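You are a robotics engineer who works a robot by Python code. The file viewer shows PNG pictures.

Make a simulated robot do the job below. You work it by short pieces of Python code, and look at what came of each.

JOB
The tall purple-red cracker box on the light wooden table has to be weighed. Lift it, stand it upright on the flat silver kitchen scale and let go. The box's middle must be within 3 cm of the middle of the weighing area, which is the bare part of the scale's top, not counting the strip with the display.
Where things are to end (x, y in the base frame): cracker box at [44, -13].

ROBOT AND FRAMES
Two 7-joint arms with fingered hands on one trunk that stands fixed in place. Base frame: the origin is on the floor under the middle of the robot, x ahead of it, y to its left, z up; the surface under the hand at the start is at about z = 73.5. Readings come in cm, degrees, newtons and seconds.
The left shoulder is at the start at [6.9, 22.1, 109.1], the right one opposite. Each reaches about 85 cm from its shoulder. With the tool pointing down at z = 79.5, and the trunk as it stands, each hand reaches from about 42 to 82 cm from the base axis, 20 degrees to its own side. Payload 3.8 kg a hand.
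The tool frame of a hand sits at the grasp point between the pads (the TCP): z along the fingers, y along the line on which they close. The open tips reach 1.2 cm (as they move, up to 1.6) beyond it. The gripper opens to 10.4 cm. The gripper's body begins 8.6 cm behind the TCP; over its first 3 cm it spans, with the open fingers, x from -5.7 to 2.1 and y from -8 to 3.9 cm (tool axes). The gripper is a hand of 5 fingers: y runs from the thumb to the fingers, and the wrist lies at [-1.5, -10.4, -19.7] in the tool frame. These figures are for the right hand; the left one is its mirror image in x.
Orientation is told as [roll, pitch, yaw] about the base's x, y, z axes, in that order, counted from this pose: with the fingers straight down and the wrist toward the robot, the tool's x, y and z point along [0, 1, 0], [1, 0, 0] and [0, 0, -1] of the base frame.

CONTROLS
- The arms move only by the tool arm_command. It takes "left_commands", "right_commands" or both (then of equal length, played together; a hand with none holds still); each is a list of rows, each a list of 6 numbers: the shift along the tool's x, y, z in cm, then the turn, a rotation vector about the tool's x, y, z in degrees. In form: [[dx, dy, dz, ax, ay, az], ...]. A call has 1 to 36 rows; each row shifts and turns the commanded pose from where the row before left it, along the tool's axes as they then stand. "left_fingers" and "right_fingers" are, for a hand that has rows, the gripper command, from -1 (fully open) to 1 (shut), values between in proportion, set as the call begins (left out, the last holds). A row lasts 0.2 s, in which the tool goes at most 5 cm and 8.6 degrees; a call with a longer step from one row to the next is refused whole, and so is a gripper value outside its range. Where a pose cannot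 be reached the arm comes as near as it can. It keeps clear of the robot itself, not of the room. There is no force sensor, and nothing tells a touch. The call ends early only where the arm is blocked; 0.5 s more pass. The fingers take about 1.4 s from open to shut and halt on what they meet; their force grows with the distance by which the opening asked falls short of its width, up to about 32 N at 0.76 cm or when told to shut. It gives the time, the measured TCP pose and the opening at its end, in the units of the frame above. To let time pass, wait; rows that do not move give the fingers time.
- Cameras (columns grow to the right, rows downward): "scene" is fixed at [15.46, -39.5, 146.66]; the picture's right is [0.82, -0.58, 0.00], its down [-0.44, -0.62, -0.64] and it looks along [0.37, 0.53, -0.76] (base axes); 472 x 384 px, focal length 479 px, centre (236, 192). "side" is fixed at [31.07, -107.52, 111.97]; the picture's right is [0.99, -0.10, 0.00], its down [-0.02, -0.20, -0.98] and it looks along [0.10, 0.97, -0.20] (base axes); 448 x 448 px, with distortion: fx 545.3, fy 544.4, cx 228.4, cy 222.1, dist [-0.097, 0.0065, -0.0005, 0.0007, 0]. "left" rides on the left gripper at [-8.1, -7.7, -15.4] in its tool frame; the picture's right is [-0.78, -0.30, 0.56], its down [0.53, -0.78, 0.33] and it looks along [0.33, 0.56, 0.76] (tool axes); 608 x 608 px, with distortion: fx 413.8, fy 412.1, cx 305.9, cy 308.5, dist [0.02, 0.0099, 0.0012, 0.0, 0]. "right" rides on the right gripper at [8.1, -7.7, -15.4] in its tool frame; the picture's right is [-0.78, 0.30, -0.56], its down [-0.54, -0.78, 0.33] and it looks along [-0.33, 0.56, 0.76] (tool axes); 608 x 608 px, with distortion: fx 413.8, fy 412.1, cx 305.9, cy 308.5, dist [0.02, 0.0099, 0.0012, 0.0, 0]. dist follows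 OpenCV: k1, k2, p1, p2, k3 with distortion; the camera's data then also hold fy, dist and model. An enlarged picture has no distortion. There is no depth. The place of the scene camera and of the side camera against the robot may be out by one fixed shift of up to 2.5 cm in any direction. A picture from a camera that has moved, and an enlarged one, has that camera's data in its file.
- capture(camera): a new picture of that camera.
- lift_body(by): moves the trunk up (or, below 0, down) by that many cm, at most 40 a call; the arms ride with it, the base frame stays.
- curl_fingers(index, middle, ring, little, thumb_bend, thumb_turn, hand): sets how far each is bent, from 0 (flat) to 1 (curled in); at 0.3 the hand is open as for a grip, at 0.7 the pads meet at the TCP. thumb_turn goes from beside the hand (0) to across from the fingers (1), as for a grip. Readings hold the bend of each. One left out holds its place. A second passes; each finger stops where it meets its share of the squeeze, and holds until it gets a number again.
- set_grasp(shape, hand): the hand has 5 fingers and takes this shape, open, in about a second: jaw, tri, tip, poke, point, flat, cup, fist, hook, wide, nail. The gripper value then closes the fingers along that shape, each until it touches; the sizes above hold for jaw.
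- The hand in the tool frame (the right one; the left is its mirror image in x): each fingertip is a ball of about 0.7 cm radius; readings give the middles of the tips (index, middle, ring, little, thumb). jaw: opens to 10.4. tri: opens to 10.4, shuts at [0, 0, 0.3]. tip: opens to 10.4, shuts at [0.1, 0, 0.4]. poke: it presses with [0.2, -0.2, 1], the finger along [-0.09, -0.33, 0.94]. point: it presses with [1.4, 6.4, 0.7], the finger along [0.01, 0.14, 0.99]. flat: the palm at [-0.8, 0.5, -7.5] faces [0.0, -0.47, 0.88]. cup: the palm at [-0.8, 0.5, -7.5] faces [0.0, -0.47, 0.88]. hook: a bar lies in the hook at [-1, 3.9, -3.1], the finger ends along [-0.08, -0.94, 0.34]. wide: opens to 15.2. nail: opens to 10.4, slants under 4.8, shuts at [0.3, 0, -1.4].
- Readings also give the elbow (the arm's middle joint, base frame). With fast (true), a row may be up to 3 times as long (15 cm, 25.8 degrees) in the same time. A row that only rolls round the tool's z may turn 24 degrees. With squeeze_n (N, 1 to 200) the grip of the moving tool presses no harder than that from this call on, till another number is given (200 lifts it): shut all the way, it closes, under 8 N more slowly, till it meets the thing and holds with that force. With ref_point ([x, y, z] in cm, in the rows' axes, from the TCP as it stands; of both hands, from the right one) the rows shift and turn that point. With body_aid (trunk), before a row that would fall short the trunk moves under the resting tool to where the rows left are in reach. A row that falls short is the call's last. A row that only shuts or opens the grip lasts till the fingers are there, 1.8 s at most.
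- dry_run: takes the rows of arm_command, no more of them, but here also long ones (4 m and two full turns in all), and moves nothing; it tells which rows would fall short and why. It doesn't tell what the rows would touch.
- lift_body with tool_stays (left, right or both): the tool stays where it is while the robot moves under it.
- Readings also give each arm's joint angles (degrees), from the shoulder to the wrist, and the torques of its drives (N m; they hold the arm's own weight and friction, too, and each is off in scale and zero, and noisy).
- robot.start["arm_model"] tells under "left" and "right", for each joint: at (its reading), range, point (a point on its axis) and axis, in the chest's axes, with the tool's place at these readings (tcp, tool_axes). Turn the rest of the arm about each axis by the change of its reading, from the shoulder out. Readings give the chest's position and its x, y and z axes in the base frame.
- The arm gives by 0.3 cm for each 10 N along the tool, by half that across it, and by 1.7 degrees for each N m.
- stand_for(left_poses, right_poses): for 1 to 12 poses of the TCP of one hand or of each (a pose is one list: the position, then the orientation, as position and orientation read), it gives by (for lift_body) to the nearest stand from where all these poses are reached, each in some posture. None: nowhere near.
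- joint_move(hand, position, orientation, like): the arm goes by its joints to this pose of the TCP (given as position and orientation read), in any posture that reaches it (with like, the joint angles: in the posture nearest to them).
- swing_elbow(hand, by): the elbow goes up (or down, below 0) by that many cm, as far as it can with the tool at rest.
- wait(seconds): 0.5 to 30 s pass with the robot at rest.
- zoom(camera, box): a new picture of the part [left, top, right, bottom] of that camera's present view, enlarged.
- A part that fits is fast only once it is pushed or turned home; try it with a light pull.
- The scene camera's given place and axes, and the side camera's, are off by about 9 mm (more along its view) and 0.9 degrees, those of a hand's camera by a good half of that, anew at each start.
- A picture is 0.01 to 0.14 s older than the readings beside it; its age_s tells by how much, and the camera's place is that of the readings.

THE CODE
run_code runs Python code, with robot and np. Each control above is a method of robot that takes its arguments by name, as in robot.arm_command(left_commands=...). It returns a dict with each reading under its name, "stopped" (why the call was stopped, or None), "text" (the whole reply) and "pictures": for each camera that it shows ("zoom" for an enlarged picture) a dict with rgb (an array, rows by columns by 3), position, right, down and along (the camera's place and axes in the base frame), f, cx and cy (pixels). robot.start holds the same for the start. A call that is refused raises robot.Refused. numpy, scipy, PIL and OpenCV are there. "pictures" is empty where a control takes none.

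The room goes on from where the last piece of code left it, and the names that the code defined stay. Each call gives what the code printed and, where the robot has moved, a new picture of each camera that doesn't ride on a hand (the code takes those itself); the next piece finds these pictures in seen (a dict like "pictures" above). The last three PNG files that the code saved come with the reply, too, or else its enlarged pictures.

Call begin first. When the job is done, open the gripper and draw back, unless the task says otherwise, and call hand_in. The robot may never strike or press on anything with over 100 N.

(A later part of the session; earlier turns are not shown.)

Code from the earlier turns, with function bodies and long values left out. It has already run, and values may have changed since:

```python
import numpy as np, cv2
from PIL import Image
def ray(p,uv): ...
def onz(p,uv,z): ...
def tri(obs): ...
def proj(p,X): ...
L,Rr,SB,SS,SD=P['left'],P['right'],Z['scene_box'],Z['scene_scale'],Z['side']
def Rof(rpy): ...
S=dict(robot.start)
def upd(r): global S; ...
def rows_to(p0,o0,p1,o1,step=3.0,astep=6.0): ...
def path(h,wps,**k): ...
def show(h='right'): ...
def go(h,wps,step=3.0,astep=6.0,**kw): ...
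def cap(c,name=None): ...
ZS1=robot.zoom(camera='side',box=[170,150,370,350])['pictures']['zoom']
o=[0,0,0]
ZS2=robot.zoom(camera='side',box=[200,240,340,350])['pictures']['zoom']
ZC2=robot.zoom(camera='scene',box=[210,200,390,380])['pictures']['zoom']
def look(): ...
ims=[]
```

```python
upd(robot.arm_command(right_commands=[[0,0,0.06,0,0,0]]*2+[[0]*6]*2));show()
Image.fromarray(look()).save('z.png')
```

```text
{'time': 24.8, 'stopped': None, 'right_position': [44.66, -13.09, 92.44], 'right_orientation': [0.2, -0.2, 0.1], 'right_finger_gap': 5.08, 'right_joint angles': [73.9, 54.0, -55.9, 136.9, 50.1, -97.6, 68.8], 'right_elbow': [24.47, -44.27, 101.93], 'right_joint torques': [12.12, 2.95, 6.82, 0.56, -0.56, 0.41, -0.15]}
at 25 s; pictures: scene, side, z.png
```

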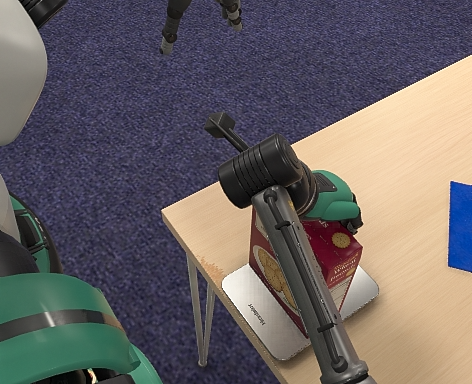

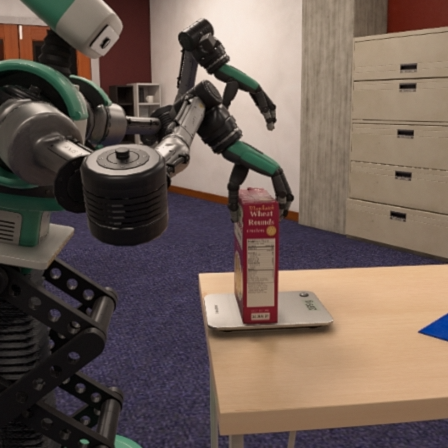

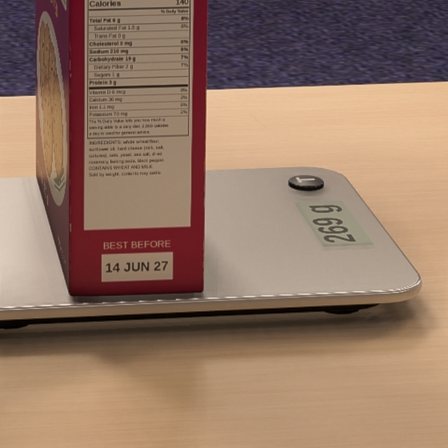

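```python
upd(robot.arm_command(right_commands=[[0]*6]*8,right_fingers=-1));show();print(S['right_fingertips'])
z=robot.zoom(camera='side',box=[170,150,370,350])['pictures']['zoom'];Image.fromarray(z['rgb']).save('z.png')
R9=cap('right','r9')
```

```text
{'time': 31.4, 'stopped': None, 'right_position': [44.66, -13.0, 92.39], 'right_orientation': [0.1, -0.1, 0.1], 'right_finger_gap': 9.56, 'right_joint angles': [73.8, 54.0, -56.0, 136.9, 50.0, -97.6, 68.8], 'right_elbow': [24.43, -44.51, 101.45], 'right_joint torques': [11.63, 3.69, 6.92, 0.2, -0.52, 0.2, -0.18]}
[[0.58, 5.64, 0.31], [-1.14, 5.89, 0.36], [-2.81, 5.88, 0.0], [-4.27, 5.76, -1.9], [0.03, -5.87, 0.13]]
at 33 s; pictures: scene, side, z.png, r9.png
```

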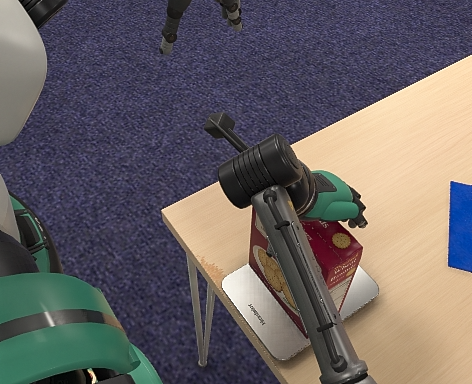

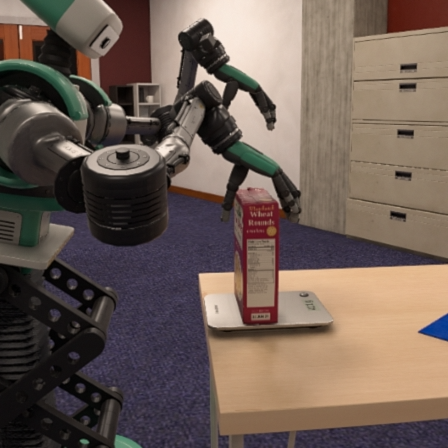

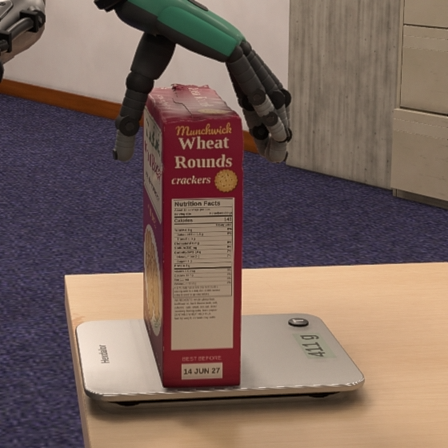

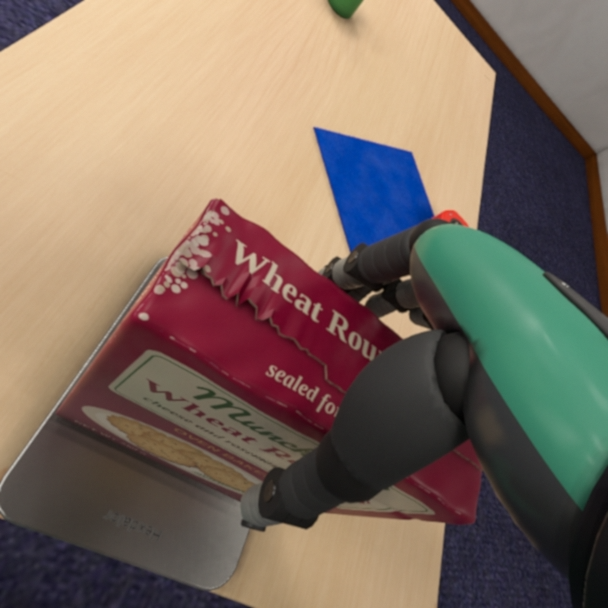

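```python
p=S['right_position']
print(robot.dry_run(right_commands=path('right',[([p[0],p[1],105],o),([52,-32,106],o)],step=2))['text'][:200])
go('right',[([p[0],p[1],105],o)],step=1.2)
R10=cap('right','r10')
go('right',[([52,-32,106],o)],step=2.5)
upd(robot.wait(seconds=2))
ZS3=robot.zoom(camera='side',box=[170,150,370,350])['pictures']['zoom'];Image.fromarray(ZS3['rgb']).save('z.png')
ZC3=robot.zoom(camera='scene',box=[200,180,400,380])['pictures']['zoom'];Image.fromarray(ZC3['rgb']).save('zc.png')
```

```text
every row is in reach
right fingertips at the last pose, as now bent (base frame): [[57.8, -31.5, 105.6], [58.0, -33.2, 105.5], [58.0, -34.9, 105.9], [57.8, -36.4, 107.8], [46.2, -32.1, 105.8]]
{'time': 38.0, 'stopped': None, 'right_position': [44.69, -12.99, 105.05], 'right_orientation': [0.1, -0.1, 0.1], 'right_finger_gap': 9.56, 'right_joint angles': [98.3, 50.0, -54.6, 128.7, 71.2, -106.5, 67.9], 'right_elbow': [27.58, -42.99, 109.43], 'right_joint torques': [11.91, 2.04, 6.11, -1.89, -0.55, 0.28, -0.18]}
{'time': 41.4, 'stopped': None, 'right_position': [51.78, -32.07, 106.03], 'right_orientation': [-0.3, 0.3, -0.4], 'right_finger_gap': 9.56, 'right_joint angles': [89.7, 72.1, -47.1, 111.1, 75.6, -90.8, 33.7], 'right_elbow': [18.07, -49.45, 108.99], 'right_joint torques': [11.97, 3.02, 7.09, -0.6, -0.29, 0.49, -0.13]}
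at 45 s; pictures: scene, side, r10.png, z.png, zc.png
```

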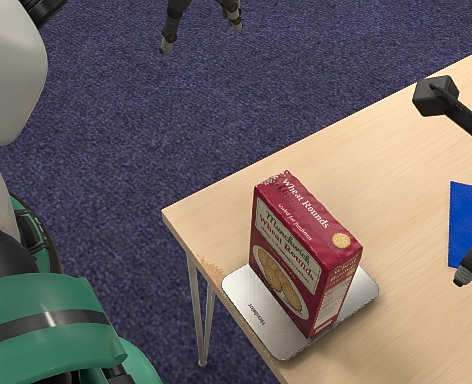

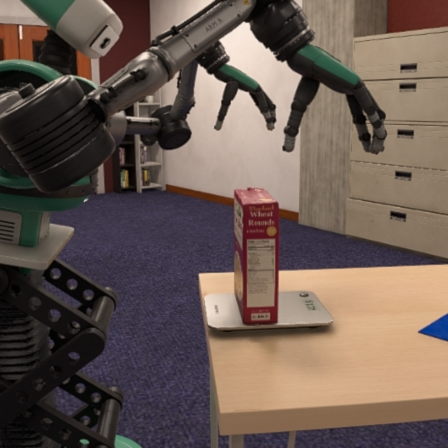

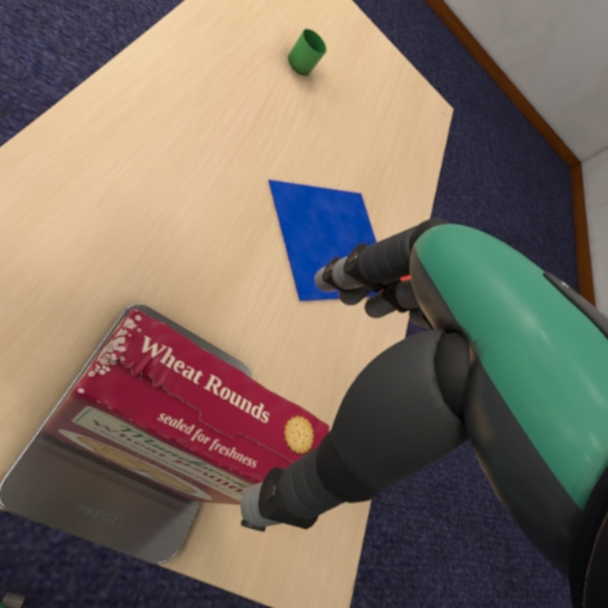

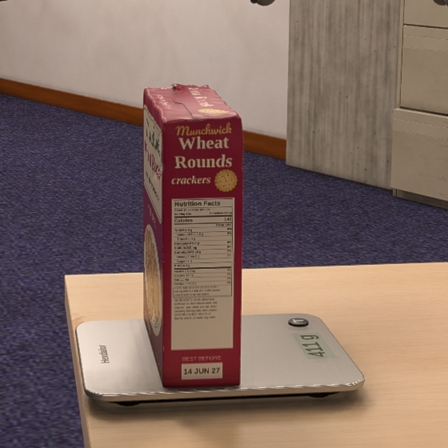

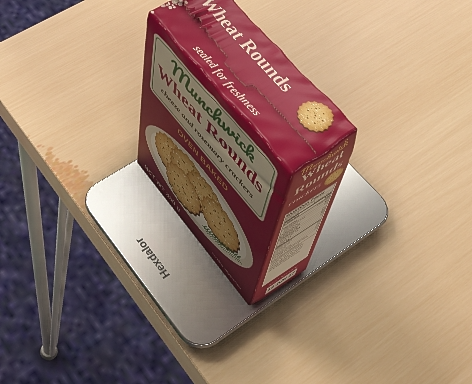

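```python
zt=75.6
a,b,c=[onz(ZC3,uv,zt) for uv in [(137,164),(250,305),(303,273)]]
mid=(a+c)/2
print('box bottom corners',a.round(1),b.round(1),c.round(1),'mid',mid.round(1))
C=np.array([onz(SS,uv,zt) for uv in [(270,52),(62,178),(198,350),(411,197)]])
d=onz(SS,(308,138),zt)
print('scale',C.round(1),'display near edge',d.round(1))
area=np.array([(C[1:3,0].mean()+d[0])/2,C[:,1].mean()])
print('area mid',area.round(1),'offset',(mid[:2]-area).round(1),'to given',(mid[:2]-[44,-13]).round(1))
```

```text
box bottom corners [42.3 -5.3 75.6] [ 41.9 -21.1  75.6] [ 47.3 -21.5  75.6] mid [ 44.8 -13.4  75.6]
scale [[ 57.5  -5.4  75.6]
 [ 36.1  -5.2  75.6]
 [ 36.3 -21.9  75.6]
 [ 57.2 -22.1  75.6]] display near edge [ 54.3 -13.6  75.6]
area mid [ 45.3 -13.6] offset [-0.5  0.3] to given [ 0.8 -0.4]
at 45 s; pictures: none, as the robot has not moved
```

Request:
hand_in()

```text
Handed in.
```

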